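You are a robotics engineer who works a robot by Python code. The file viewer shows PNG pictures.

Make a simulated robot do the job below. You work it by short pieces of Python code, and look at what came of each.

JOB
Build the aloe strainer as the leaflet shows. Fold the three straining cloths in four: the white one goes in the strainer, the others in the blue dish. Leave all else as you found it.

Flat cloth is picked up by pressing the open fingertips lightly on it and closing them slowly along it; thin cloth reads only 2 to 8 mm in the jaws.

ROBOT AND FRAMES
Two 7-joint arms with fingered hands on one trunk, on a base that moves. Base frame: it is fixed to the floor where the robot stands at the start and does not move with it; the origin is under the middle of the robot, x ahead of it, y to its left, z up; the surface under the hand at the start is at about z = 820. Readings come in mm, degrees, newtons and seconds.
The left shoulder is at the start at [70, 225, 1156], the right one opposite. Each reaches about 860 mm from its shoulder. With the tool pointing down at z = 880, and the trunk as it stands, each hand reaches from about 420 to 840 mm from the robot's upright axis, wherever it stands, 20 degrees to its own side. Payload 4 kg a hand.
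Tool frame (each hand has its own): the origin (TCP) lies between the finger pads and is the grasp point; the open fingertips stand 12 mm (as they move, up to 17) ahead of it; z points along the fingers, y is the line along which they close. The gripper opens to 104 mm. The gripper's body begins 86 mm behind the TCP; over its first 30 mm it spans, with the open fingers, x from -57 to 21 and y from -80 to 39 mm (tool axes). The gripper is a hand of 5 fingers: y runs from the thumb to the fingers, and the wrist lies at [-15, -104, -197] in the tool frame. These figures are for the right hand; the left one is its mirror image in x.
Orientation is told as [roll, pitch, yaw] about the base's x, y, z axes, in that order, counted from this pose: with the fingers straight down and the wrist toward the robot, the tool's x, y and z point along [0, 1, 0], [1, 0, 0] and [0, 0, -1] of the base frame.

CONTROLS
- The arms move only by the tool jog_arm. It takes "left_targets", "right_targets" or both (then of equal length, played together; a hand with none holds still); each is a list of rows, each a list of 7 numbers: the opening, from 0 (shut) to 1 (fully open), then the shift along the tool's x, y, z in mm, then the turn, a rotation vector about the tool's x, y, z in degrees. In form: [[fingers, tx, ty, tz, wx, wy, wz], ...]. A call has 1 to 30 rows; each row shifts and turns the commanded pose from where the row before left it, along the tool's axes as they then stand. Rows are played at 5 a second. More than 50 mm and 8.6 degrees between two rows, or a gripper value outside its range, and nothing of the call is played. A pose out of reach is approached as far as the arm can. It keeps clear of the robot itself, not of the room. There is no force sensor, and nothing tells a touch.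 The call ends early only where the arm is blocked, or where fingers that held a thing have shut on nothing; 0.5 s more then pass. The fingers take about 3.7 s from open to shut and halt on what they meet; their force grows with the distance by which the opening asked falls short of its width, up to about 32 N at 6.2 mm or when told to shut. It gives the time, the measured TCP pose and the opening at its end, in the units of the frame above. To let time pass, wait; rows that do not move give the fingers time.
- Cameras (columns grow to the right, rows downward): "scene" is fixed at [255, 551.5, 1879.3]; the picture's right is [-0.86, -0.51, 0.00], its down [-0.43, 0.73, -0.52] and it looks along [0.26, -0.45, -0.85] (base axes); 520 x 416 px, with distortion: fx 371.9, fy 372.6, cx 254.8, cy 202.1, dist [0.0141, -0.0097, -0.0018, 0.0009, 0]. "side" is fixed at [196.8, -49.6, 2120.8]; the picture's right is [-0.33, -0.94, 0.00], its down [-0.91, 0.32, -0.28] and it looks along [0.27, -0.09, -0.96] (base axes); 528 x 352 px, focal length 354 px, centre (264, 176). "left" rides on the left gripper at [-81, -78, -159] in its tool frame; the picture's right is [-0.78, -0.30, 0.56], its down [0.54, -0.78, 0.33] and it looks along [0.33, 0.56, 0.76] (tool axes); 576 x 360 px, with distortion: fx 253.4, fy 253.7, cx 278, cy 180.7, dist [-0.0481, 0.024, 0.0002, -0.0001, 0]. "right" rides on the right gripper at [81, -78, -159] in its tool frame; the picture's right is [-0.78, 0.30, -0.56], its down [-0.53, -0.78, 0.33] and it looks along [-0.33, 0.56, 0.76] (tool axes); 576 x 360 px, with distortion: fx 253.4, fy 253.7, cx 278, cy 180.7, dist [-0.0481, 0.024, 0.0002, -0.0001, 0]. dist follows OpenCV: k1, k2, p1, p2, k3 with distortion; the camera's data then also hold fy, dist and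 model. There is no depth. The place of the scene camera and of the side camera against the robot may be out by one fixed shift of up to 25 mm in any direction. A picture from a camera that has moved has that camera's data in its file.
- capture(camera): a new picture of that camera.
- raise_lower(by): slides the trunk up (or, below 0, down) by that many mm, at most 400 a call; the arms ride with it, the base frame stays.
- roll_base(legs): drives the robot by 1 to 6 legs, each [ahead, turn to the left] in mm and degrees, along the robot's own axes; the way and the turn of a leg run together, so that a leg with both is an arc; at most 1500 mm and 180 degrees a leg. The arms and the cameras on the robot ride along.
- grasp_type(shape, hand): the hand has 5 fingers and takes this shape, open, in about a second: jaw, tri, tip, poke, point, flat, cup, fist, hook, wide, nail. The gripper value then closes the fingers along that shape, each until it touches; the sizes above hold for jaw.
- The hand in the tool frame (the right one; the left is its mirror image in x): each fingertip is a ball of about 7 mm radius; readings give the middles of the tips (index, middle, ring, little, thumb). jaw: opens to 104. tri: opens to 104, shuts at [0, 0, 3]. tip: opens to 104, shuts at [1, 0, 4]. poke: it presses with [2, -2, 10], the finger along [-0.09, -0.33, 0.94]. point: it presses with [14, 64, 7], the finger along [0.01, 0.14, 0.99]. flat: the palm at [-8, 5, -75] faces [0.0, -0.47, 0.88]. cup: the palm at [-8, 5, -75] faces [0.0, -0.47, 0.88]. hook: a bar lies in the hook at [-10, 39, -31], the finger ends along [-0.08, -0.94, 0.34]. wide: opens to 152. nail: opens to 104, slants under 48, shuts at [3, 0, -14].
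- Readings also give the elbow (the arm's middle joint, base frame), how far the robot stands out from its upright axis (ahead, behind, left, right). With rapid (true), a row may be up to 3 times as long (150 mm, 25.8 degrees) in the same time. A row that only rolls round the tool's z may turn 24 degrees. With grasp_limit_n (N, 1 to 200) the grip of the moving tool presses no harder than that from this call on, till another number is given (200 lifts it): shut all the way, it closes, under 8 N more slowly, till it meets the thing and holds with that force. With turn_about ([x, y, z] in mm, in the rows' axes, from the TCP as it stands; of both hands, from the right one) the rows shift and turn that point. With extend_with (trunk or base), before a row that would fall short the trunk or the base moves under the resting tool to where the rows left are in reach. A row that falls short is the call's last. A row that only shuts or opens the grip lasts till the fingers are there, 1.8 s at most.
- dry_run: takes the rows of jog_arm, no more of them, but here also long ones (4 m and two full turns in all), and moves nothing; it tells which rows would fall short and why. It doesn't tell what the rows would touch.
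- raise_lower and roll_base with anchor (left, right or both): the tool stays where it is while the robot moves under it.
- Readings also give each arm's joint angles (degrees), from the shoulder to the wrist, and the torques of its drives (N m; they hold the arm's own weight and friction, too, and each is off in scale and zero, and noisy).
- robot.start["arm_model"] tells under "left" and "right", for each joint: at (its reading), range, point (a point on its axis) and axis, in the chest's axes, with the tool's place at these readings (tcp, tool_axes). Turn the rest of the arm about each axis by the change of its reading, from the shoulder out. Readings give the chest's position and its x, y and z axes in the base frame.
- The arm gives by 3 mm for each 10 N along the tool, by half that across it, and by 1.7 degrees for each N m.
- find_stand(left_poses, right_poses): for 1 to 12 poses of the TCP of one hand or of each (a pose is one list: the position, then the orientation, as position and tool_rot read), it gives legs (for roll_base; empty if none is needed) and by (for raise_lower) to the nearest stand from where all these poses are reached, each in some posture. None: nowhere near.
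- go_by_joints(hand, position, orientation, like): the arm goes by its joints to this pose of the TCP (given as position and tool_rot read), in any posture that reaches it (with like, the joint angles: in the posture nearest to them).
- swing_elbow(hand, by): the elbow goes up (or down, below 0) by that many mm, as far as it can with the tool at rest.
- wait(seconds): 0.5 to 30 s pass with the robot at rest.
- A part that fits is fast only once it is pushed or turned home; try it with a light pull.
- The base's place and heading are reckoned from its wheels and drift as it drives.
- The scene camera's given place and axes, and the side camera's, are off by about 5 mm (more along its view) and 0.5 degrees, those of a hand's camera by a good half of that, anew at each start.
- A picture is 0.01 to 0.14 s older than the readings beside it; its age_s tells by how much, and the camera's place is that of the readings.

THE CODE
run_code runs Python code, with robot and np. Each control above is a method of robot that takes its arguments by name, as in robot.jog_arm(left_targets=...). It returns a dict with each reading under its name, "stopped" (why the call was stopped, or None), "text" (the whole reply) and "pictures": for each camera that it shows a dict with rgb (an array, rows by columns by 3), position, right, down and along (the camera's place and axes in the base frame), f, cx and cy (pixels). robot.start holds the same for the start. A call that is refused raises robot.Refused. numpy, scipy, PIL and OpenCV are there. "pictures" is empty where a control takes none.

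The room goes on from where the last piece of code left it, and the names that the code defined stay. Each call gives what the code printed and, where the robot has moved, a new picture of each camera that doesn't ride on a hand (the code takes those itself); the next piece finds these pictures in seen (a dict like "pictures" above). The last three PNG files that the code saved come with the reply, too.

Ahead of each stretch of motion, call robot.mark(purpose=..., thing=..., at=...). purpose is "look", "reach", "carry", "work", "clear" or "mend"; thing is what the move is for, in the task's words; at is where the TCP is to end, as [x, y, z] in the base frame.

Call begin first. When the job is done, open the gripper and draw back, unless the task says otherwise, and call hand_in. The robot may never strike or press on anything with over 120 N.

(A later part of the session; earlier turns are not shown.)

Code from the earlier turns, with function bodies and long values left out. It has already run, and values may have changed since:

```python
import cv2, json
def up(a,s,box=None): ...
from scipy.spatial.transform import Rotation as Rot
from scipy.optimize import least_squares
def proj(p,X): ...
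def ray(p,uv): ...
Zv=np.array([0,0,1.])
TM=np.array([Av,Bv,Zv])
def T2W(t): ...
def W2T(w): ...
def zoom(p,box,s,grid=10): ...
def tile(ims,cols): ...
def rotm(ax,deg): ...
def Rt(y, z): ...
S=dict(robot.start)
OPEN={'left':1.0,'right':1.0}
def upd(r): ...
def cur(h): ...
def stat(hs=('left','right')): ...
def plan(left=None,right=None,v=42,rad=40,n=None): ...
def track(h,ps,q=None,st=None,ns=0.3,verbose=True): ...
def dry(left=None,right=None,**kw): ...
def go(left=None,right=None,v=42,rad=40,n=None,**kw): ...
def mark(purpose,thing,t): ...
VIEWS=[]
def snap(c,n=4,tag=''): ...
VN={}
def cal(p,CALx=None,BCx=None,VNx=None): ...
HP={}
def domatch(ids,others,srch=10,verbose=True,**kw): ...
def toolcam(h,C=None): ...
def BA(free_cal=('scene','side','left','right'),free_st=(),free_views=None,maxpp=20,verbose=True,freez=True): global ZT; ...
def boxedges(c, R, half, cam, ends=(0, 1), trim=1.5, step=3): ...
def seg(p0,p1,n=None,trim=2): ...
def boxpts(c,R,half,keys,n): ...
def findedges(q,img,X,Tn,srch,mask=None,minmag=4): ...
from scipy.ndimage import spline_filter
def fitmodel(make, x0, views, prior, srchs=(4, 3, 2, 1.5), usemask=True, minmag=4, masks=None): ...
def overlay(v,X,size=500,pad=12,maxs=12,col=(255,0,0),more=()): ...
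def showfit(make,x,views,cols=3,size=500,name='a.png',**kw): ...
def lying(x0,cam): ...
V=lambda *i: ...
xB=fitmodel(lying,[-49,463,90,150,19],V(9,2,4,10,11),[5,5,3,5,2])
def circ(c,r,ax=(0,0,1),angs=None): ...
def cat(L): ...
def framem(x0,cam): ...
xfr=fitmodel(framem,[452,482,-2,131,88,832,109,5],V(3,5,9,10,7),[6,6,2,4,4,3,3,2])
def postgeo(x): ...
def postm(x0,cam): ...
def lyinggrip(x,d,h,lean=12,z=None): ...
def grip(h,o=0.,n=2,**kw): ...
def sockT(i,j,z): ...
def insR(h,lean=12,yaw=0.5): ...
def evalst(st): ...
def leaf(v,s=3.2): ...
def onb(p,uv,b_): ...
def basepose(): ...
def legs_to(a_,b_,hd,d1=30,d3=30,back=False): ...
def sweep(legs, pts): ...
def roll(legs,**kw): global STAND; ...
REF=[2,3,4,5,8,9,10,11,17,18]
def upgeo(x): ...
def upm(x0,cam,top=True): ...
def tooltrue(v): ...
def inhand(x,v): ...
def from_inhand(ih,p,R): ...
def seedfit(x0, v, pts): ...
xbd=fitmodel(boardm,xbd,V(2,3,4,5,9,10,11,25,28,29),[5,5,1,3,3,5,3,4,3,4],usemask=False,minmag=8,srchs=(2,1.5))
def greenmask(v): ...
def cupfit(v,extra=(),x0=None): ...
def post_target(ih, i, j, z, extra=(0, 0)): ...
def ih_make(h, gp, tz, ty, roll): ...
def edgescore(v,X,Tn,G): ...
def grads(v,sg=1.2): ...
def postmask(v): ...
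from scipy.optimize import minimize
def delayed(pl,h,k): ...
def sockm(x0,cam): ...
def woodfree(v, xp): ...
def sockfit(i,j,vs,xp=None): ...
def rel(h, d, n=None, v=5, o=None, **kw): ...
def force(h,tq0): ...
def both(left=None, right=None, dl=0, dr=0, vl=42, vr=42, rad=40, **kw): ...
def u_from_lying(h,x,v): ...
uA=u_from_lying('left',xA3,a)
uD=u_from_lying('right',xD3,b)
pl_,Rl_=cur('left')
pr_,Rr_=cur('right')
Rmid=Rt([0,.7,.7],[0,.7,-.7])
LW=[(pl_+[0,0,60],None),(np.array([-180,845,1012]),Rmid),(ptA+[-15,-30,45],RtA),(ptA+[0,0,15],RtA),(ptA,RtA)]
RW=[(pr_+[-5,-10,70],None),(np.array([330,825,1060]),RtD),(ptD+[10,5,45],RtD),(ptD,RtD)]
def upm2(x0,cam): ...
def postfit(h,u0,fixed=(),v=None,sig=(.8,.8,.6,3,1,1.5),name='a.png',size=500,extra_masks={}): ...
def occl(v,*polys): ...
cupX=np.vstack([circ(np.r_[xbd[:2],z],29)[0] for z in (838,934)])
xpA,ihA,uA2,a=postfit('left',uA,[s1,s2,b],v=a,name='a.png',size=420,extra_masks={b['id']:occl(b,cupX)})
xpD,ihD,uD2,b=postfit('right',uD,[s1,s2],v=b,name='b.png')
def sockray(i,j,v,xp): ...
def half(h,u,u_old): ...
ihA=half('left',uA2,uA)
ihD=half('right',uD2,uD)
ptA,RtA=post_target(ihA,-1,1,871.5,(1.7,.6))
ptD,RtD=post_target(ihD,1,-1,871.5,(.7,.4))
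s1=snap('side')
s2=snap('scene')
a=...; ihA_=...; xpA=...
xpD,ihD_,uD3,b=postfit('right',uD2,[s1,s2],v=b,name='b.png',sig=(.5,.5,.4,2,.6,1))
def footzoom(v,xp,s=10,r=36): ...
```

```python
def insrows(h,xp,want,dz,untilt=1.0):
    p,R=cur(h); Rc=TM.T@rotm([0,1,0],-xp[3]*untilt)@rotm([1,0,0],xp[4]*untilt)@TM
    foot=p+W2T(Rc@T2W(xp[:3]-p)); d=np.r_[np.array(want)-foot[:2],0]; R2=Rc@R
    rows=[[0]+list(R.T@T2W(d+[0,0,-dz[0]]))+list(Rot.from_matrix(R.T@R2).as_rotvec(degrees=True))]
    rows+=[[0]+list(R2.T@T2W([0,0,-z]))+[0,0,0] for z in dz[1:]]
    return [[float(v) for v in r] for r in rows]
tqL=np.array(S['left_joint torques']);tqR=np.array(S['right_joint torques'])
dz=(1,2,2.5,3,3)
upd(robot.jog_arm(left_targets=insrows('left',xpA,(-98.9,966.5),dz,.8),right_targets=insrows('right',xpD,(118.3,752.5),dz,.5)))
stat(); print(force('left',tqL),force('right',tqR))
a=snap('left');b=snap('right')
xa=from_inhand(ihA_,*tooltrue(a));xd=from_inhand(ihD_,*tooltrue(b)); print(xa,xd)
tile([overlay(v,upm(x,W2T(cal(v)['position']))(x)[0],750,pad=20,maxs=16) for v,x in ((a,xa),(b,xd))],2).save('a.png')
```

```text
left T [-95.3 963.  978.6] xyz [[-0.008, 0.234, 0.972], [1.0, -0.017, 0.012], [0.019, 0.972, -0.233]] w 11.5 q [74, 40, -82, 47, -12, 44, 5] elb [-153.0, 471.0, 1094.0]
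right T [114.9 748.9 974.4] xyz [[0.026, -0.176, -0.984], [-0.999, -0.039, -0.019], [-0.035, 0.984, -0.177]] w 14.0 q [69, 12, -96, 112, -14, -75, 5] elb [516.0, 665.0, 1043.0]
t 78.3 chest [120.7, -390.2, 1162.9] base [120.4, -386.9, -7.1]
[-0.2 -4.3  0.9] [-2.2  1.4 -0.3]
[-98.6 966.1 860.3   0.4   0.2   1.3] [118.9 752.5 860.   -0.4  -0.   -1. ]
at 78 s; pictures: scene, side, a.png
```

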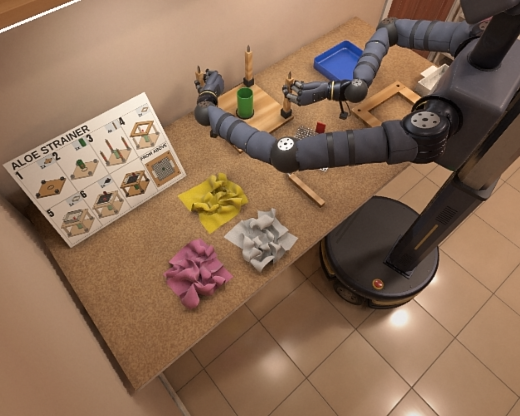

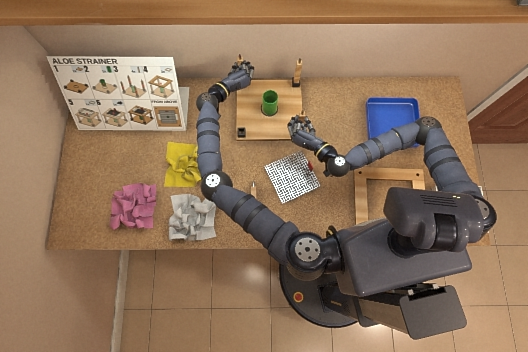

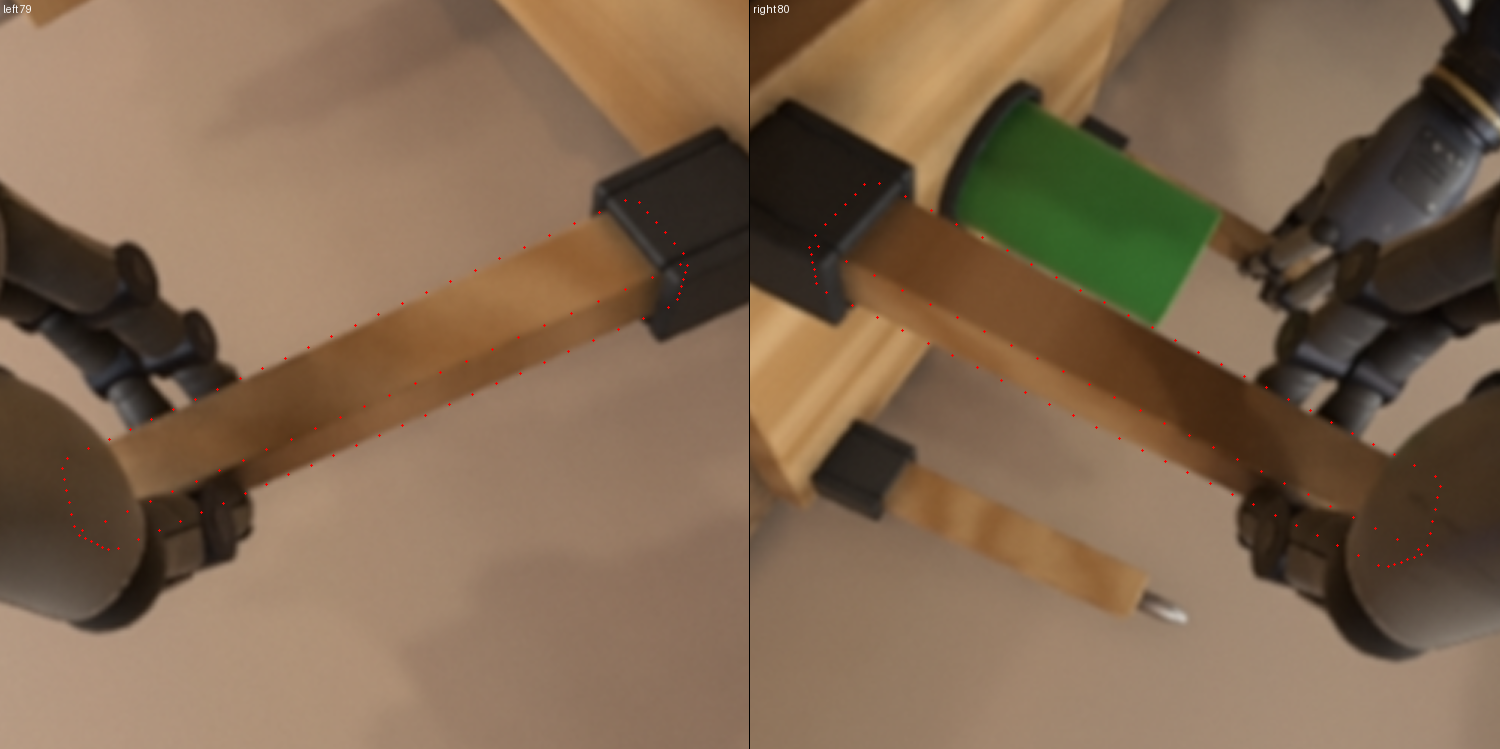

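```python
def rel2(dl,dr,steps,o=None,**kw):
    kwargs={}; P_={}
    for h,d in(('left',dl),('right',dr)):
        if d is None: continue
        p,R=cur(h);P_[h]=p; oo=OPEN[h] if o is None else o; OPEN[h]=oo
        kwargs[h+'_targets']=[[oo]+[float(x) for x in R.T@T2W(np.array(d,float)*s_)]+[0,0,0] for s_ in steps]
    r=upd(robot.jog_arm(**kwargs,**kw))
    for h in P_: print(h,'moved',cur(h)[0]-P_[h],'at',cur(h)[0],'w',S[h+'_width'])
    return r
tqL=np.array(S['left_joint torques']);tqR=np.array(S['right_joint torques'])
rel2([0,0,-1],[0,0,-1],(5,6,6,4,3,3,2))
print(force('left',tqL),force('right',tqR))
s1=snap('side');s2=snap('scene');a=snap('left');b=snap('right')
xa=from_inhand(ihA_,*tooltrue(a));xd=from_inhand(ihD_,*tooltrue(b)); print(xa,xd)
tile([overlay(v,upm(x,W2T(cal(v)['position']))(x)[0],750,pad=20,maxs=16) for v,x in ((a,xa),(b,xd))],2).save('a.png')
```

```text
left moved [  0.2  -1.  -23.9] at [-95.1 962.  954.7] w 11.5
right moved [  0.4  -0.8 -24. ] at [115.3 748.1 950.4] w 14.4
[0.1 5.2 5.6] [1.9 0.3 7.8]
[-98.2 966.  836.4   0.4  -0.2   1.3] [118.9 752.4 836.   -0.1  -0.4  -1. ]
at 80 s; pictures: scene, side, a.png
```

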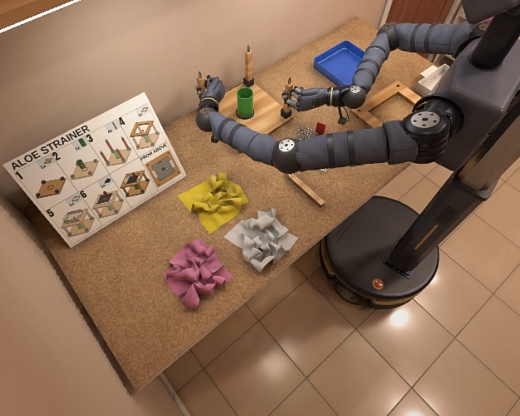

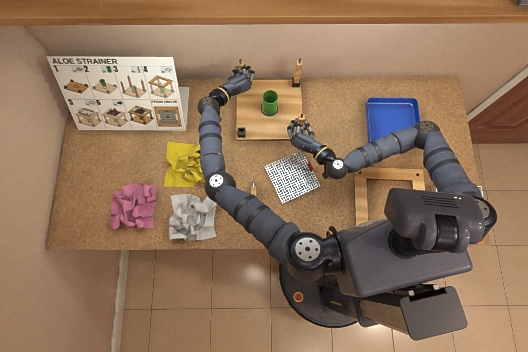

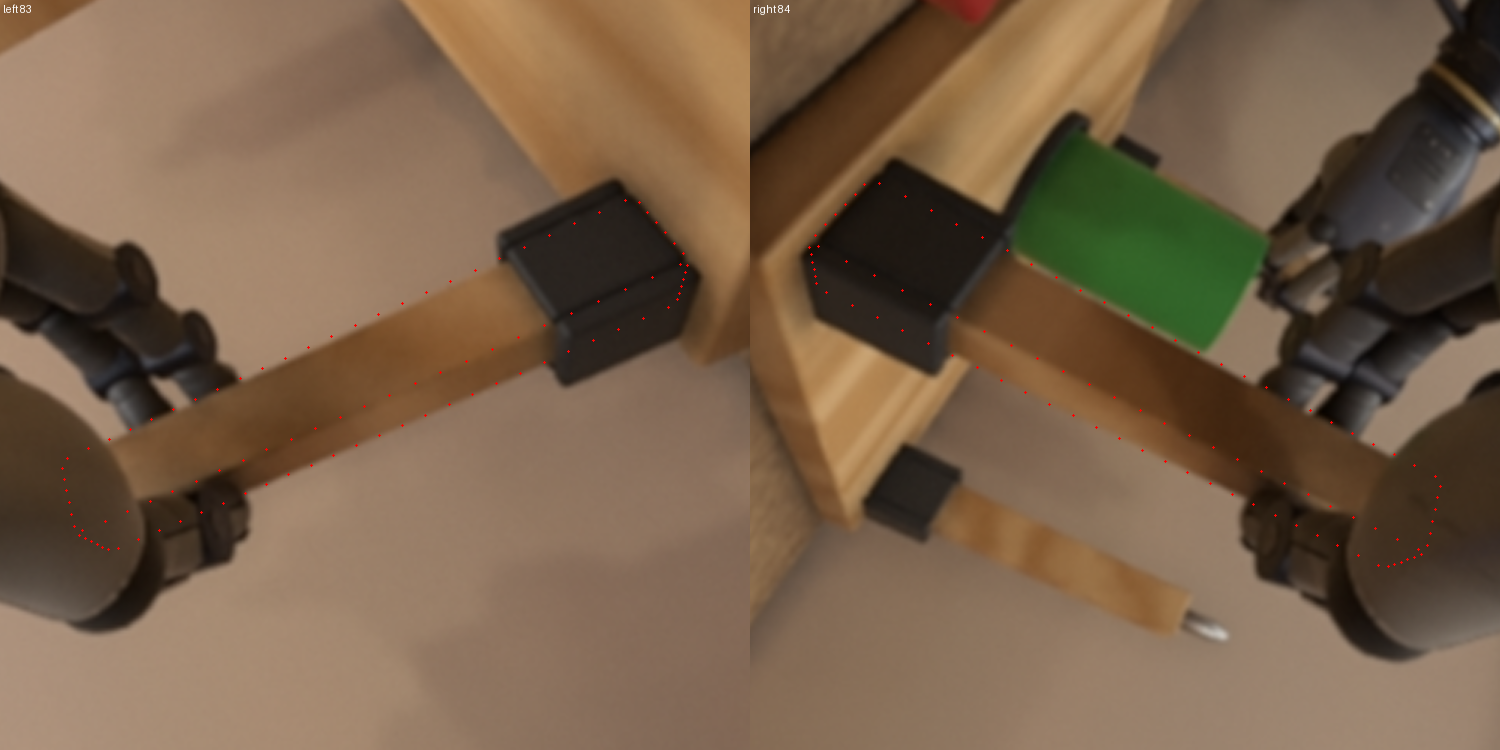

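```python
def release_rows(h,o,up_=4,back=(6,14,18,12)):
    R=cur(h)[1]; u=[float(x) for x in R.T@Zv*up_]
    return [[OPEN[h]]+u+[0,0,0],[o,0,0,0,0,0,0]]+[[o,0,0,-float(d),0,0,0] for d in back]
mark('clear','post',cur('left')[0]-W2T(cur('left')[1][:,2])*50)
upd(robot.jog_arm(left_targets=release_rows('left',.5),right_targets=release_rows('right',.5))); OPEN['left']=OPEN['right']=.5
stat()
mark('reach','post',[-50,507,835])
upd(robot.raise_lower(by=100)); stat()
s1=snap('side');s2=snap('scene');a=snap('left');b=snap('right')
xB=fitmodel(lying,xB,[s1,s2],[5,5,3,.1,.05])
pB,RB=lyinggrip(xB,116,'left')
def framegrip(x,h,z):
    R=rotm([0,0,1],x[2]); s=-1 if h=='left' else 1
    return np.r_[x[:2],z]+R@[s*108,0,0],R@Rt([-s,0,0],[0,0,-1])
xfr=fitmodel(framem,xfr,V(3,5,9,10,7,17,18),[6,6,2,4,4,3,3,2],srchs=(2,1.5))
pF,RF=framegrip(xfr,'right',900)
LW=[(cur('left')[0]+[-15,-150,0],None),(pB+[0,10,130],RB),(pB+[0,0,50],RB)]
RW=[(cur('right')[0]+[120,-40,0],None,.6),(pF+[-20,60,70],RF,.7),(pF,RF,.7)]
dry(left=LW);dry(right=RW)
```

```text
left T [-96.7 913.9 965.4] xyz [[-0.008, 0.234, 0.972], [1.0, -0.017, 0.012], [0.019, 0.972, -0.233]] w 51.8 q [70, 50, -80, 63, -12, 38, 4] elb [-187.0, 420.0, 1088.0]
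right T [117.  699.8 958.9] xyz [[0.026, -0.176, -0.984], [-0.999, -0.039, -0.019], [-0.035, 0.984, -0.177]] w 51.8 q [65, 8, -100, 116, -19, -83, 5] elb [500.0, 655.0, 1022.0]
t 82.8 chest [120.6, -390.4, 1162.8] base [120.4, -386.9, -7.1]
left T [ -96.7  914.3 1064.9] xyz [[-0.008, 0.234, 0.972], [1.0, -0.017, 0.012], [0.019, 0.972, -0.233]] w 51.8 q [70, 50, -81, 63, -10, 38, 3] elb [-187.0, 421.0, 1189.0]
right T [ 117.1  700.  1057.3] xyz [[0.026, -0.178, -0.984], [-0.999, -0.039, -0.019], [-0.035, 0.983, -0.179]] w 51.8 q [65, 8, -100, 116, -19, -83, 5] elb [500.0, 655.0, 1122.0]
t 84.5 chest [120.9, -390.3, 1262.1] base [120.4, -386.9, -7.1]
fit [-49.41, 467.08, 91.77, 149.25, 19.3] +- [0.13, 0.32, 0.16, 0.1, 0.06] n [39, 99] med 0.08 px
fit [451.98, 483.69, -2.33, 130.0, 85.67, 835.59, 107.88, 4.95] +- [0.12, 0.08, 0.03, 0.07, 0.07, 0.19, 0.1, 0.1] n [41, 70, 15, 158, 176, 176, 145] med 0.07 px
20 rows; every row is in reach
left fingertips at the last pose, as now bent (base frame): [[473.0, -147.0, 882.0], [489.0, -152.0, 879.0], [529.0, -122.0, 934.0], [540.0, -125.0, 937.0], [502.0, -86.0, 881.0]]
left track: max err 0.0 min margin 34 q end [ 50  74 -77 103 -65  70  99] elbow end [-228.  284. 1197.] min elbow z 1188
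18 rows; right hand would fall short: row 5, 6, 7, 8, 9, 10, 11, 12, 13, 14 (row 5: joint 4 at its end (1 is at the shoulder); short by 9.0 mm and 2.0 degrees; another posture of the arm reaches the last pose; with extend_with the robot looks for a place from which the rows are in reach)
right fingertips at the last pose, as now bent (base frame): [[264.0, -649.0, 897.0], [280.0, -656.0, 897.0], [280.0, -699.0, 956.0], [290.0, -704.0, 963.0], [247.0, -714.0, 898.0]]
right track: max err 168.4 min margin 0 q end [ 14 106 -77 143  93 -10 -62] elbow end [ 853.  424. 1336.] min elbow z 1040
at 85 s; pictures: scene, side
```

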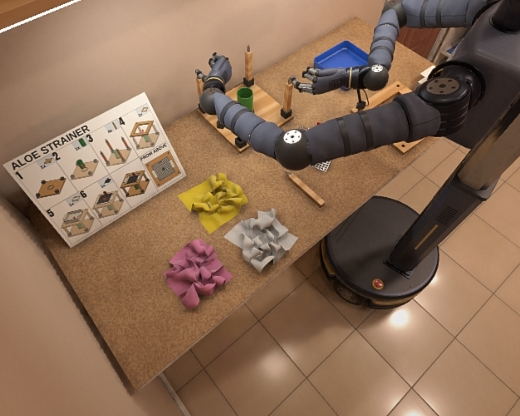

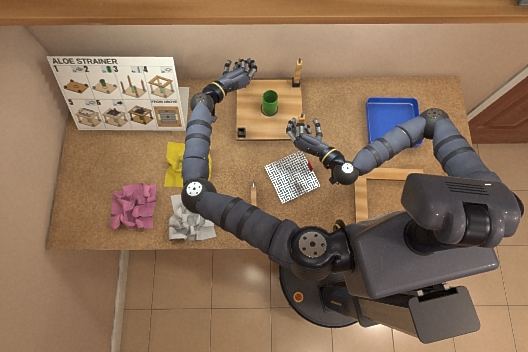

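```python
pF,RF=framegrip(xfr,'right',880)
RW=[(np.array([330,665,985]),RF,.6),(np.array([535,575,930]),RF,.7),(pF,RF,.7)]
pl=plan(right=RW); r=robot.dry_run(right_targets=pl['right'][0]); print(r['text']); track('right',pl['right'][1])
if 'every row is in reach' in r['text']:
    both(left=LW,right=RW)
    a=snap('left');b=snap('right');s1=snap('side');s2=snap('scene')
    domatch([a['id'],b['id']],REF,verbose=False);BA(free_cal=(),freez=False,free_st=(1,),free_views=[28,29,40,62,63,a['id'],b['id']])
    xB2=fitmodel(lying,xB,[a],[3,3,2,.1,.05],srchs=(4,3,2,1.5))
    up(a['rgb'],2).save('a.png');up(b['rgb'],2).save('b.png')
```

```text
every row is in reach
right fingertips at the last pose, as now bent (base frame): [[265.0, -649.0, 876.0], [280.0, -656.0, 876.0], [280.0, -699.0, 935.0], [290.0, -704.0, 942.0], [247.0, -714.0, 877.0]]
right track: max err 0.0 min margin 4 q end [ 17 103 -82 140  85 -11 -57] elbow end [ 857.  425. 1313.] min elbow z 1080
left at [-50.2 507.3 884.7] off [ 0.5 -0.7  0.3] ang 0.3 w 51.8 q [70, 75, -101, 103, -60, 65, 95] elb [-232.0, 294.0, 1224.0]
right at [560.  479.2 880.6] off [ 0.1 -0.1  0.6] ang 0.0 w 72.7 q [35, 102, -98, 140, 85, -14, -58] elb [861.0, 395.0, 1304.0]
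cost 82 n 441 med 0.13 90% 0.32 ZT 819.91 +-1.00
stand 1 [6.46, -3.98, 0.44]
 view 62 [-0.28, -1.82, -0.12, 0.09, -0.0, 0.03]
 view 63 [0.24, -0.09, -0.23, -0.03, -0.03, 0.0]
 view 89 [0.81, 0.16, -0.31, 0.02, 0.09, 0.07]
 view 90 [0.45, 0.81, 0.91, -0.06, -0.05, -0.0]
fit [-49.29, 466.91, 91.47, 149.22, 19.32] +- [0.05, 0.12, 0.07, 0.11, 0.05] n [77] med 0.11 px
at 90 s; pictures: scene, side, a.png, b.png
```

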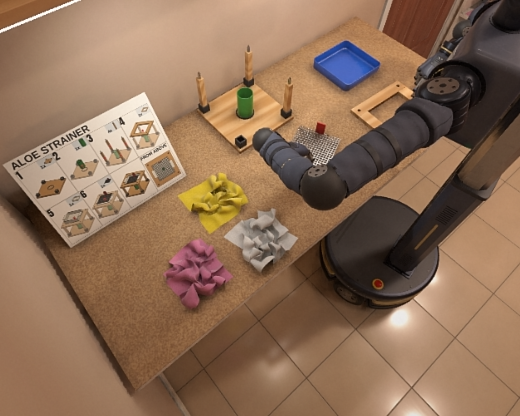

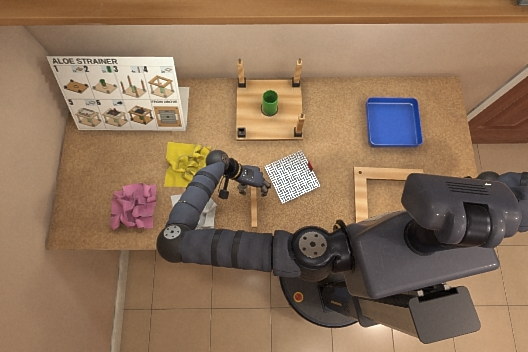

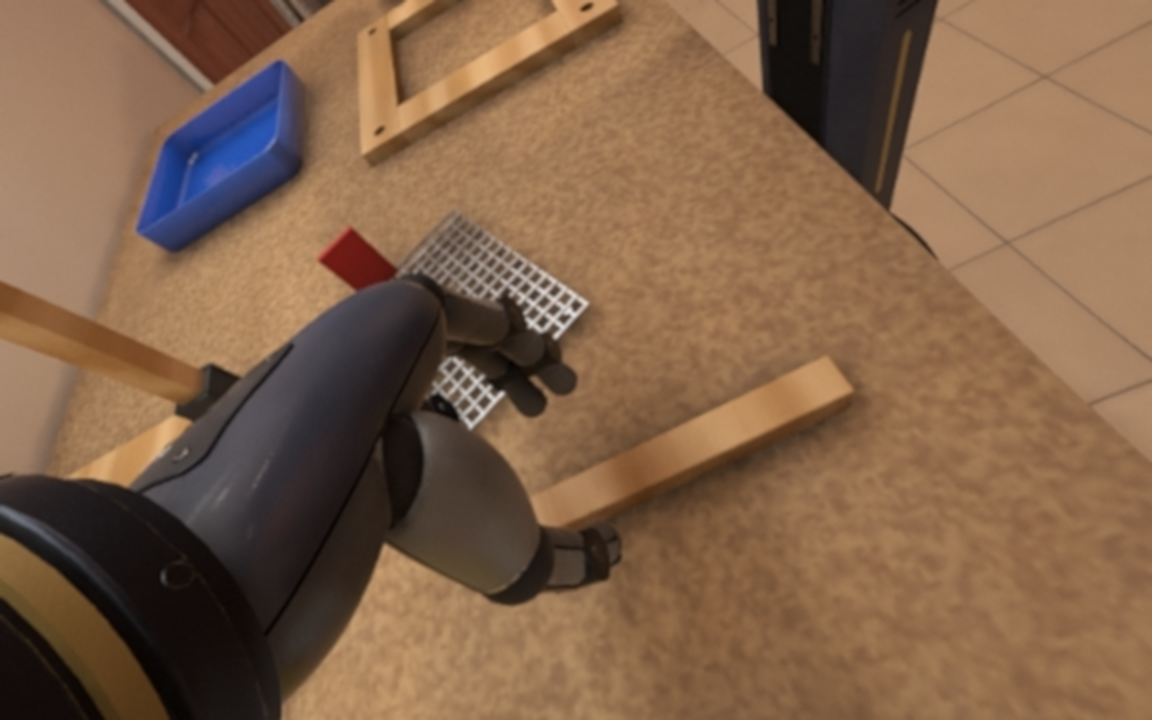

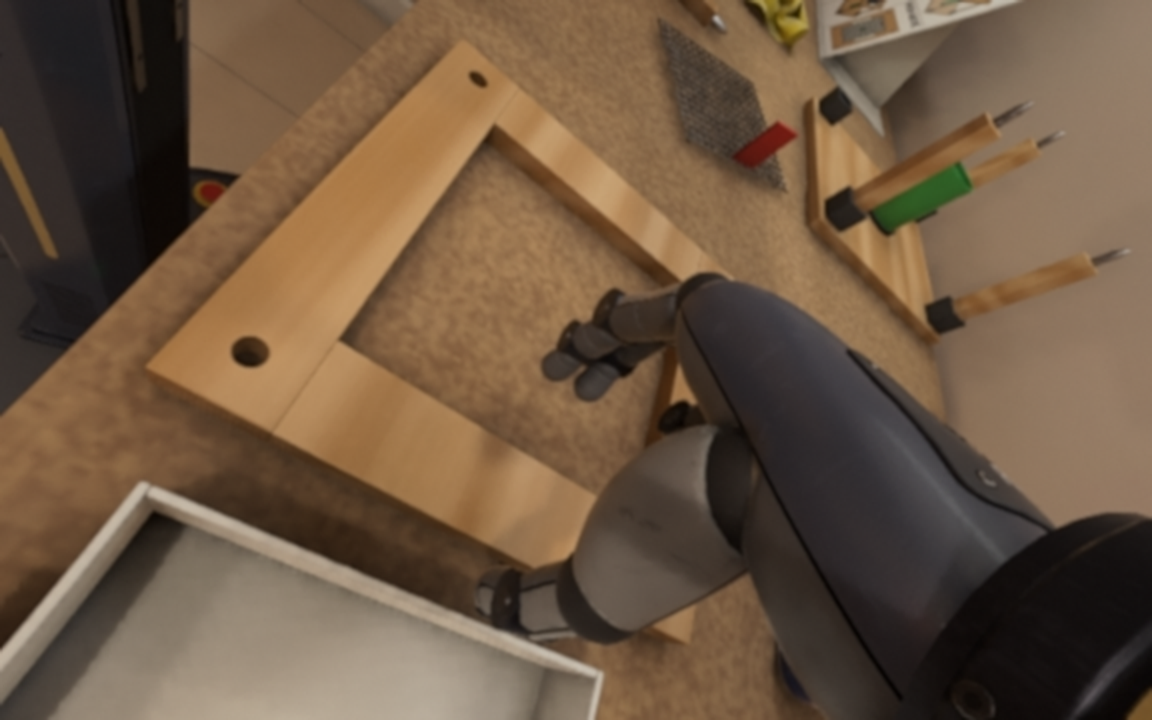

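```python
tc=toolcam('right')
def onx(uv,x=0):
    v=ray(tc,np.array(uv,float)); return tc['position']+v*((x-tc['position'][0])/v[...,0])[...,None]
print('open 73: disc',onx([(252.5,300)],9),'outer',onx([(240,308),(250,316),(265,321),(295,320),(305,321),(312,320)],0))
print('open 48: disc',onx([(257,286)],9),'outer',onx([(246,284),(253,298),(270,303),(285,305),(305,316)],0))
print('shut on post: disc',onx([(265,260)],9),'outer',onx([(252,265),(260,273),(275,279),(303,301)],0))
# tray: a,b,yaw,half,top z,wall,tab half width,tab length
def traym(x0,cam):
    def f(x):
        R=rotm([0,0,1],x[2]);c=np.r_[x[:2],x[4]];h=x[3];L=[]
        for k in (0,2):
            Rk=R@rotm([0,0,1],90*k);P_=lambda u,v:c+Rk@[u,v,0]
            L+=[seg(P_(-h,-h),P_(-h,h),24,4),seg(P_(-h,h),P_(-x[6],h),6,4),seg(P_(x[6],h),P_(h,h),6,4),seg(P_(-x[6],h+x[7]),P_(x[6],h+x[7]),10,4),seg(P_(-x[6],h),P_(-x[6],h+x[7]),4,5),seg(P_(x[6],h),P_(x[6],h+x[7]),4,5)]
        return cat(L)
    return f
xtr=fitmodel(traym,[699,449,-1,85,862,3,42,24],[b]+V(10,11,17,14),[6,6,2,3,5,1,3,3],usemask=False,minmag=8,srchs=(6,4,3,2,1.5)); showfit(traym,xtr,[b]+V(10,11),size=550)
```

```text
open 73: disc [[  9.  -50.7 -20.6]] outer [[  0.  -53.3   9.6]
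 [  0.  -57.   -6.9]
 [  0.  -58.2 -24.8]
 [  0.  -55.6 -49.9]
 [  0.  -55.5 -57.1]
 [  0.  -54.7 -61.5]]
open 48: disc [[  9.  -43.  -20.3]] outer [[  0.  -37.6  13.7]
 [  0.  -46.7  -3. ]
 [  0.  -48.9 -24.3]
 [  0.  -49.4 -38.9]
 [  0.  -53.4 -56.4]]
shut on post: disc [[  9.  -27.3 -19.1]] outer [[  0.  -23.6  15.3]
 [  0.  -30.5  -0.9]
 [  0.  -35.3 -21.7]
 [  0.  -47.  -52.4]]
fit [696.25, 454.39, -1.15, 84.66, 858.2, 3.0, 40.53, 24.8] +- [0.1, 0.09, 0.04, 0.1, 0.21, 1.0, 0.21, 0.19] n [32, 98, 76, 106, 107] med 0.13 px
at 90 s; pictures: a.png
```

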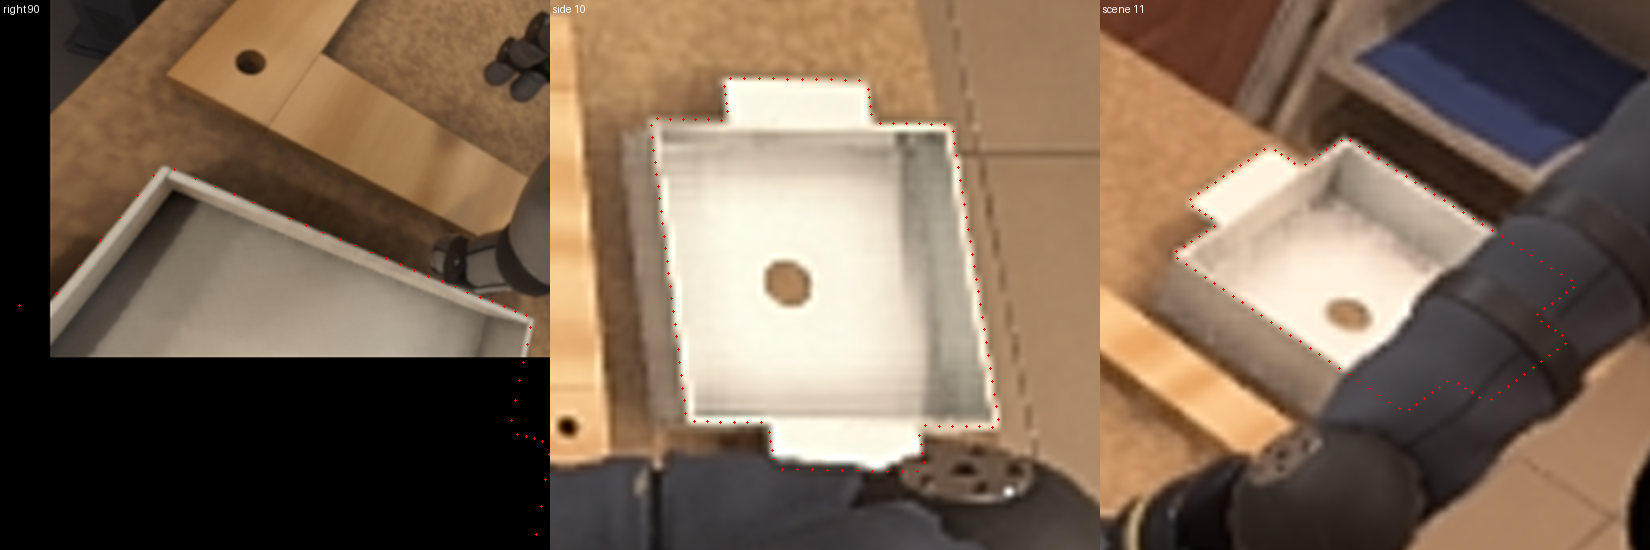

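```python
pB,RB=lyinggrip(xB2,116,'left'); pB=pB+W2T(RB[:,1])*2
mark('reach','post',pB)
go(left=[(pB,RB,.45)],v=15)
a=snap('left'); xB3=fitmodel(lying,xB2,[a],[3,3,2,.1,.05],srchs=(4,3,2,1.5))
if np.abs(xB3-xB2)[:3].max()<2:
    grip('left',0,1,grasp_limit_n=14)
    a=snap('left'); xB3=fitmodel(lying,xB3+[-1,0,0,0,0],[a],[5,2,4,.1,.02],srchs=(5,3,2,1.5)); uB=u_from_lying('left',xB3,a)
    ihB=ih_make('left',uB[:3],*uB[3:]); ptB,RtB=post_target(ihB,-1,-1,880,(.8,0))
    p,R=cur('left')
    LW=[(p+[0,10,70],None),(ptB+[5,-70,50],RtB),(ptB+[0,0,25],RtB),(ptB,RtB)]
    pl=plan(left=LW); r=robot.dry_run(left_targets=pl['left'][0]); print(r['text'])
    o=track('left',pl['left'][1])
    for (p,R,_),(q,err,m,e,wr) in list(zip(pl['left'][1][1:],o))[::2]: print('foot',np.round(p+W2T(R@ihB[0])),'cam',np.round(p+W2T(R@HP['left'])),'elb',np.round(e),np.round(q))
```

```text
left at [-48.2 508.2 834.4] off [ 0.2  0.3 -0. ] ang 0.2 w 46.4 q [65, 70, -102, 97, -60, 60, 91]
fit [-48.87, 466.12, 91.31, 149.22, 19.34] +- [0.05, 0.12, 0.06, 0.1, 0.05] n [65] med 0.09 px
left width 15.8 tips [[-8.4, 11.5, 3.7], [9.4, 11.6, 3.5], [-0.3, -17.3, 2.9]] at [-48.6 508.3 834. ]
fit [-49.28, 466.31, 91.18, 149.22, 19.34] +- [0.06, 0.11, 0.08, 0.1, 0.02] n [56] med 0.06 px
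u [ 1.3 -2.1  4.1  0.4 -0.1  0.2] 3.274233719723908e-28
every row is in reach
left fingertips at the last pose, as now bent (base frame): [[730.0, -169.0, 986.0], [732.0, -170.0, 1002.0], [684.0, -133.0, 1032.0], [680.0, -131.0, 1044.0], [741.0, -141.0, 994.0]]
left track: max err 0.0 min margin 28 q end [ 43  74 -71  95  11  31 -27] elbow end [-226.  278. 1187.] min elbow z 1187
foot [-48. 395. 848.] cam [-127.  463. 1025.] elb [-227.  310. 1206.] [ 64.  71. -99.  99. -61.  63.  93.]
foot [-51. 411. 897.] cam [-129.  465. 1078.] elb [-232.  287. 1222.] [ 65.  76. -91. 105. -62.  66.  97.]
foot [-58. 444. 892.] cam [-135.  450. 1081.] elb [-233.  255. 1235.] [ 62.  82. -84. 111. -62.  58.  89.]
foot [-65. 486. 889.] cam [-142.  442. 1074.] elb [-232.  228. 1248.] [ 57.  87. -79. 114. -59.  47.  77.]
foot [-72. 533. 891.] cam [-149.  443. 1058.] elb [-229.  211. 1259.] [ 53.  91. -75. 116. -49.  36.  59.]
foot [-80. 586. 899.] cam [-156.  455. 1037.] elb [-228.  203. 1264.] [ 49.  93. -75. 116. -27.  27.  28.]
foot [-87. 642. 915.] cam [-163.  480. 1014.] elb [-229.  207. 1260.] [ 49.  92. -77. 114.   4.  26. -12.]
foot [-94. 706. 921.] cam [-170.  529.  990.] elb [-232.  237. 1232.] [ 46.  85. -75. 106.  17.  30. -30.]
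foot [-97. 751. 892.] cam [-173.  573.  962.] elb [-227.  276. 1195.] [ 45.  75. -73.  96.  11.  30. -26.]
at 94 s; pictures: scene, side
```

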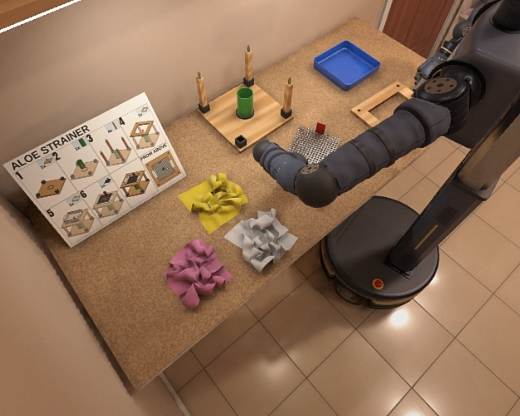

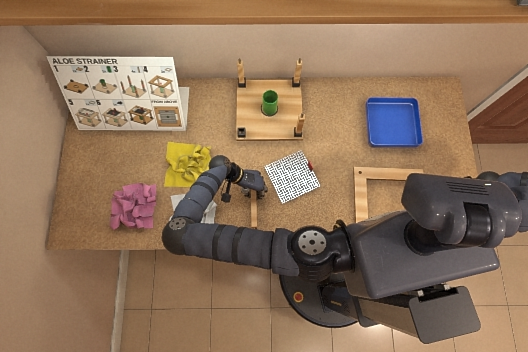

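```python
mark('carry','post',ptB-[0,0,42])
go(left=LW,v=42)
s1=snap('side');s2=snap('scene');b=snap('right')
xpB,ihB,uB2,a=postfit('left',uB,[s1,s2,b],name='a.png',size=420)
eB=sockray(-1,-1,a,xpB); sockfit(-1,-1,[b],xpB)
```

```text
left at [-94.8 747.6 995. ] off [ 0.2  1.3 -0.6] ang 0.3 w 15.5 q [70, 74, -104, 95, 29, 33, -40]
left u [1.34, -2.99, 3.87, 1.63, 0.82, -0.19, 9.46] n [72, 20, 43, 31]
  post foot [-99.7 751.6 879.3] tilt a,b, yaw [1.18, -0.61, -0.23]
fit [-99.49, 745.04, 870.06, 0.49, 28.64, 28.42] +- [0.3, 0.72, 0.38, 0.1, 0.16, 0.3] n [58] med 0.07 px
  socket [-98.  750.5 866.5] seen off by [0.9 0.1 1. ]
fit [-95.18, 748.58, 866.33, 0.49, 29.49, 27.35] +- [1.9, 0.93, 0.47, 0.1, 0.46, 0.44] n [60] med 0.05 px
at 98 s; pictures: scene, side, a.png
```

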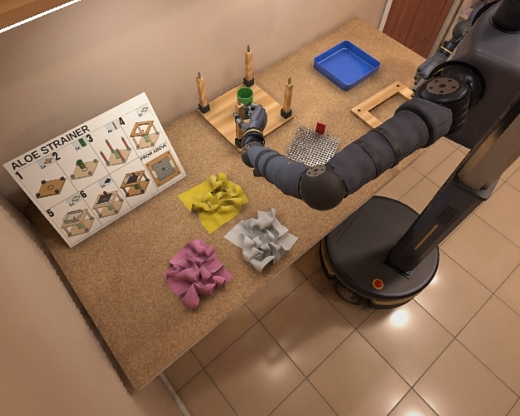

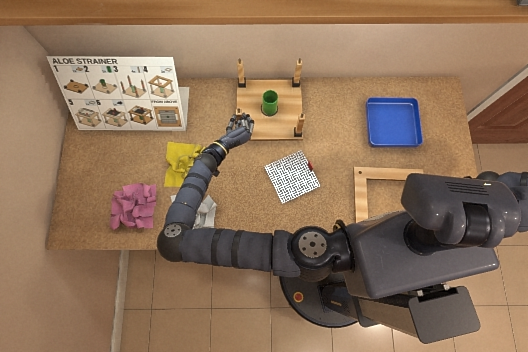

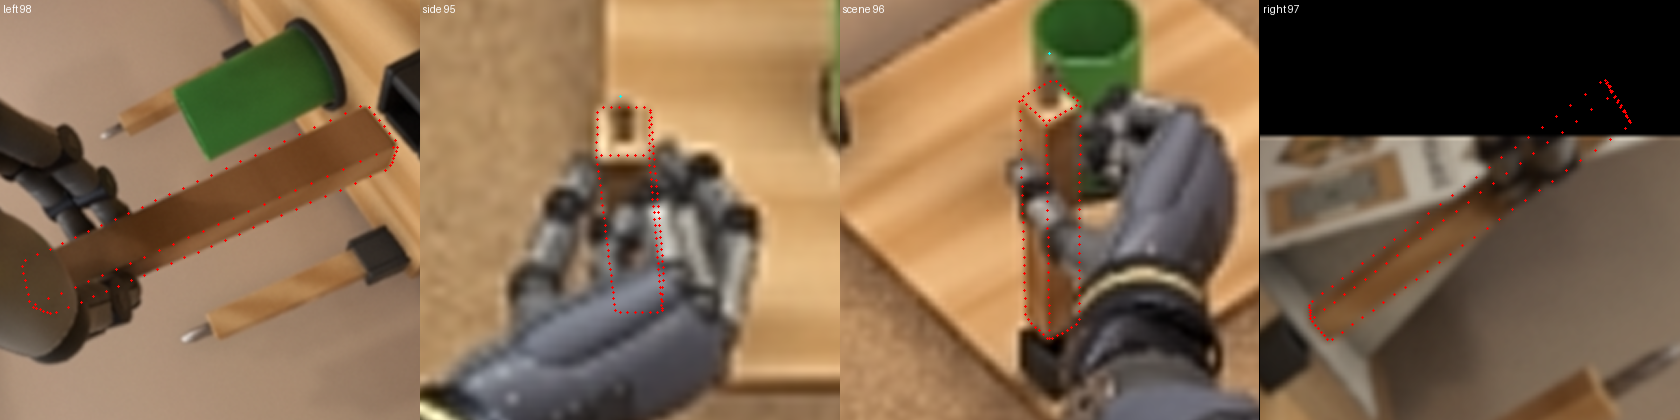

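```python
mark('work','post',ptB-[0,0,42])
upd(robot.jog_arm(left_targets=insrows('left',xpB,(-97.1,750.7),(3,3.5,2.5),.9)))
s1=snap('side');s2=snap('scene');b=snap('right')
xpB,ihB,uB3,a=postfit('left',uB2,[s1,s2,b],name='a.png',size=420,sig=(.5,.5,.4,2,.6,1))
eB=sockray(-1,-1,a,xpB); want=(sockT(-1,-1,0)+eB)[:2]
if np.linalg.norm(xpB[:2]-want)<2:
    tqL=np.array(S['left_joint torques'])
    upd(robot.jog_arm(left_targets=insrows('left',xpB,want,(1,2.5,3,3.5),.6)))
    stat(['left']); print(force('left',tqL))
    a=snap('left'); xa=from_inhand(ihB,*tooltrue(a)); print(xa)
    overlay(a,upm(xa,W2T(cal(a)['position']))(xa)[0],750,pad=20,maxs=16).save('b.png')
```

```text
left u [1.24, -2.77, 3.79, 2.34, 0.82, 0.67, 9.47] n [59, 13, 43, 35]
  post foot [-98.  751.2 870.6] tilt a,b, yaw [0.75, -0.33, 0.48]
fit [-99.72, 745.07, 869.72, 0.49, 28.71, 28.27] +- [0.38, 0.92, 0.49, 0.1, 0.22, 0.36] n [45] med 0.07 px
  socket [-98.  750.5 866.5] seen off by [0.6 0.2 1. ]
left T [-94.9 747.5 976. ] xyz [[-0.032, 0.221, 0.975], [0.999, 0.006, 0.031], [0.001, 0.975, -0.221]] w 15.1 q [67, 72, -104, 92, 31, 36, -42] elb [-230.0, 303.0, 1212.0]
t 100.4 chest [120.5, -390.4, 1262.8] base [120.4, -386.9, -7.1]
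[-1.   0.2 -0.3]
[-98.1 750.4 860.    0.4  -0.    0.5]
at 100 s; pictures: scene, side, a.png, b.png
```

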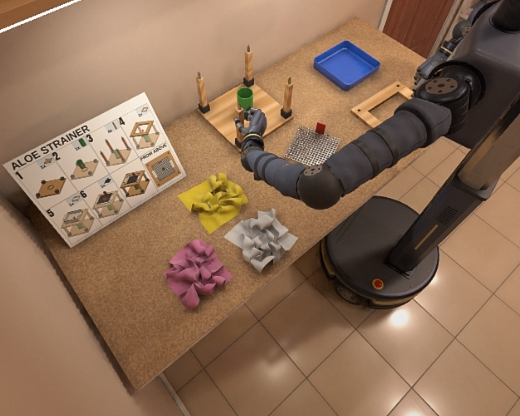

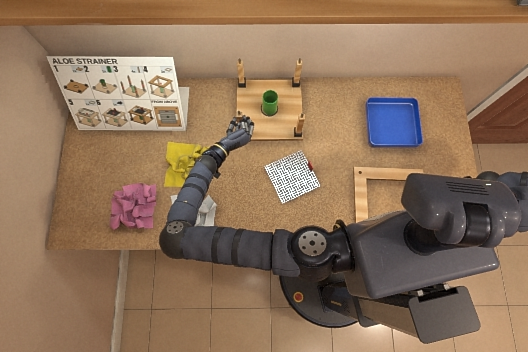

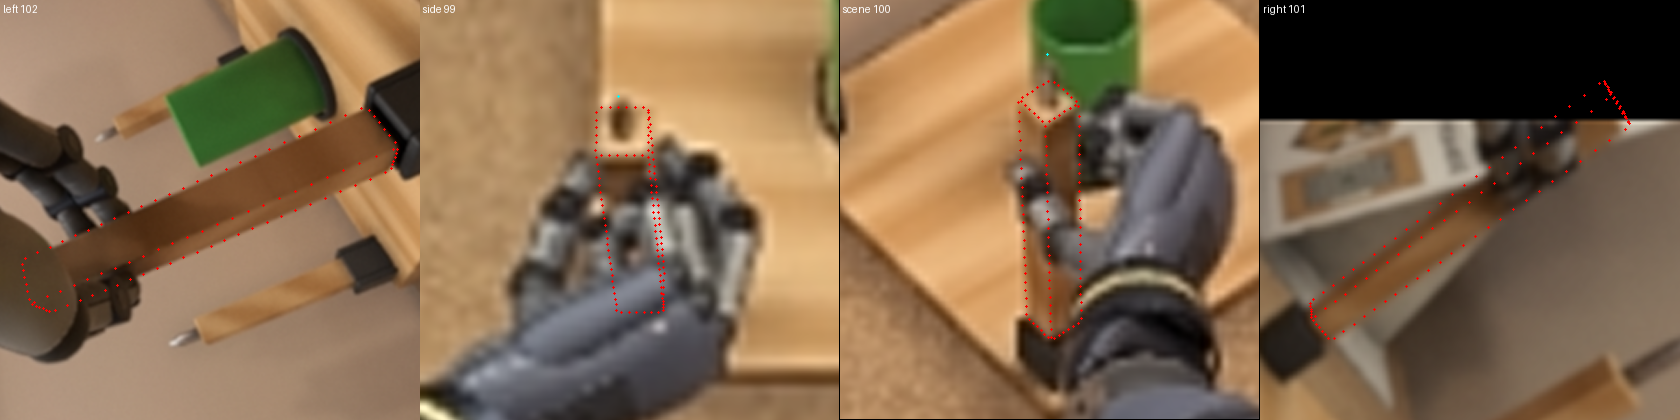

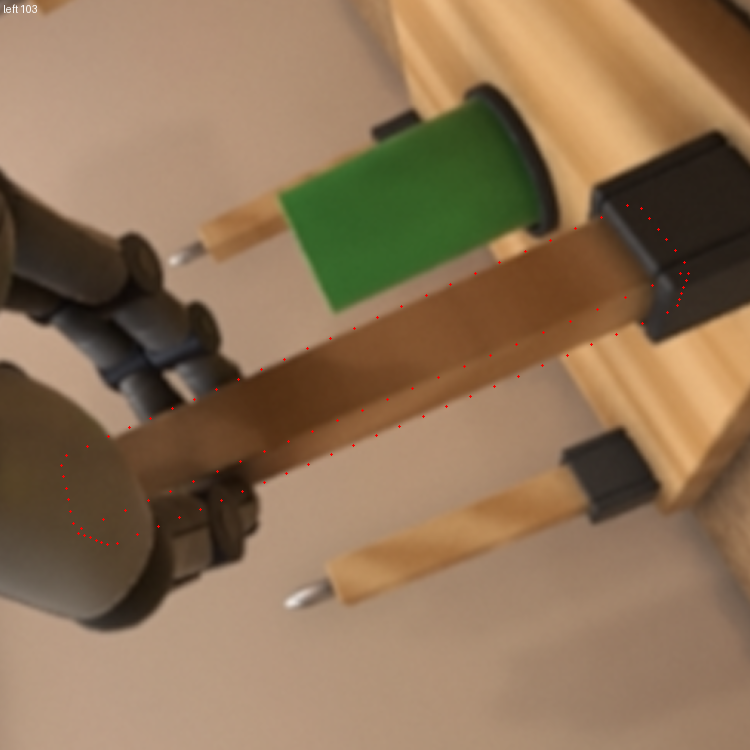

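```python
rel2([0,0,-1],None,(5,6,6,4,3,3,2)); print(force('left',tqL))
a=snap('left'); xa=from_inhand(ihB,*tooltrue(a)); print(xa)
overlay(a,upm(xa,W2T(cal(a)['position']))(xa)[0],600,pad=20,maxs=16).save('b.png')
if xa[2]<839:
    mark('clear','post',cur('left')[0]-W2T(cur('left')[1][:,2])*50)
    upd(robot.jog_arm(left_targets=release_rows('left',.5))); OPEN['left']=.5
    pFL,RFL=framegrip(xfr,'left',875)
    LW=[(np.array([110,570,975]),RFL,.6),(pFL+[-20,0,45],RFL,.65),(pFL,RFL,.65)]
    pl=plan(left=LW); r=robot.dry_run(left_targets=pl['left'][0]); print(r['text'])
    o=track('left',pl['left'][1])
    for (p,R,_),(q,err,m,e,wr) in list(zip(pl['left'][1][1:],o))[::2]: print('tcp',np.round(p),'cam',np.round(p+W2T(R@HP['left'])),'elb',np.round(e),np.round(q))
```

```text
left moved [  1.1  -0.1 -23.6] at [-93.8 747.4 952.4] w 15.1
[-0.7  2.4  7.4]
[-96.7 751.3 836.5   0.3  -0.6   0.5]
every row is in reach
left fingertips at the last pose, as now bent (base frame): [[321.0, -511.0, 871.0], [337.0, -517.0, 871.0], [367.0, -486.0, 931.0], [379.0, -490.0, 937.0], [354.0, -452.0, 872.0]]
left track: max err 0.0 min margin 9 q end [  18   17  -63  124 -135   82  151] elbow end [ -7. 356. 961.] min elbow z 961
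tcp [-85. 692. 963.] cam [-162.  516.  928.] elb [-232.  264. 1219.] [ 59.  79. -99. 101.  28.  33. -42.]
tcp [-49. 670. 965.] cam [-128.  491.  973.] elb [-233.  251. 1234.] [ 65.  83. -99. 111.   0.  19.  -6.]
tcp [ -9. 645. 968.] cam [ -90.  476. 1023.] elb [-234.  260. 1246.] [  80.   82. -109.  120.  -53.   19.   59.]
tcp [ 31. 619. 970.] cam [ -51.  472. 1068.] elb [-234.  287. 1244.] [  81.   77. -103.  124.  -75.   32.   95.]
tcp [ 71. 594. 973.] cam [ -11.  478. 1106.] elb [-228.  329. 1234.] [ 78.  70. -96. 124. -77.  46. 114.]
tcp [116. 569. 972.] cam [  34.  487. 1129.] elb [-214.  376. 1221.] [ 77.  61. -93. 124. -76.  54. 128.]
tcp [189. 540. 955.] cam [ 106.  463. 1114.] elb [-190.  420. 1194.] [ 72.  51. -94. 129. -90.  51. 146.]
tcp [264. 511. 935.] cam [ 182.  434. 1094.] elb [-136.  444. 1106.] [  54.   38.  -82.  132. -110.   61.  163.]
tcp [328. 489. 908.] cam [ 246.  411. 1067.] elb [-33. 386. 982.] [  25.   21.  -64.  129. -129.   83.  157.]
tcp [344. 488. 875.] cam [ 262.  411. 1034.] elb [ -7. 356. 961.] [  18.   17.  -63.  124. -135.   82.  151.]
at 105 s; pictures: scene, side, b.png
```

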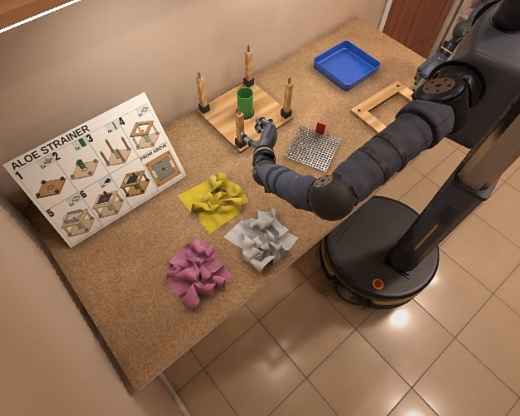

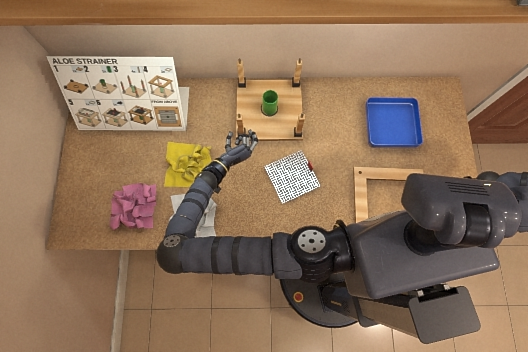

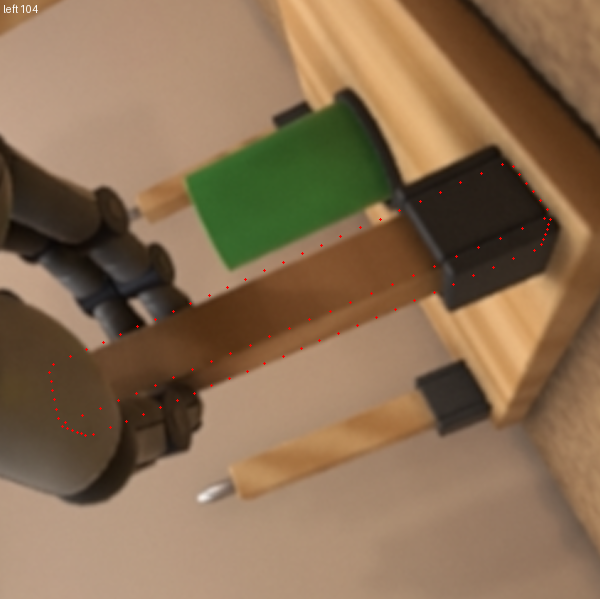

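```python
mark('reach','frame',pFL-[0,0,43])
both(left=LW)
a=snap('left');b=snap('right');s1=snap('side');s2=snap('scene')
domatch([a['id']],REF,verbose=False);BA(free_cal=(),freez=False,free_st=(1,),free_views=[28,29,40,62,63,89,90,a['id']])
VN[b['id']]=VN[90]
xfr2=fitmodel(framem,xfr,[a,b],[3,3,1,.3,.3,.5,.2,.3],srchs=(4,3,2,1.5)); showfit(framem,xfr2,[a,b],size=750)
```

```text
left at [344.2 488.9 875.3] off [0.1 0.8 0.3] ang 0.2 w 66.6 q [40, 24, -84, 124, -128, 65, 166] elb [-60.0, 438.0, 1029.0]
cost 83 n 450 med 0.13 90% 0.32 ZT 819.91 +-1.00
stand 1 [6.57, -3.91, 0.44]
 view 63 [0.17, -0.13, -0.24, -0.03, -0.02, 0.01]
 view 89 [0.73, 0.07, -0.31, 0.02, 0.09, 0.06]
 view 90 [0.34, 0.74, 0.9, -0.06, -0.05, -0.0]
 view 105 [0.4, 0.27, -0.32, 0.05, -0.03, 0.05]
fit [451.91, 483.88, -2.4, 129.98, 85.83, 835.52, 107.95, 5.9] +- [0.04, 0.06, 0.02, 0.04, 0.05, 0.07, 0.08, 0.09] n [113, 112] med 0.14 px
at 109 s; pictures: scene, side, a.png
```

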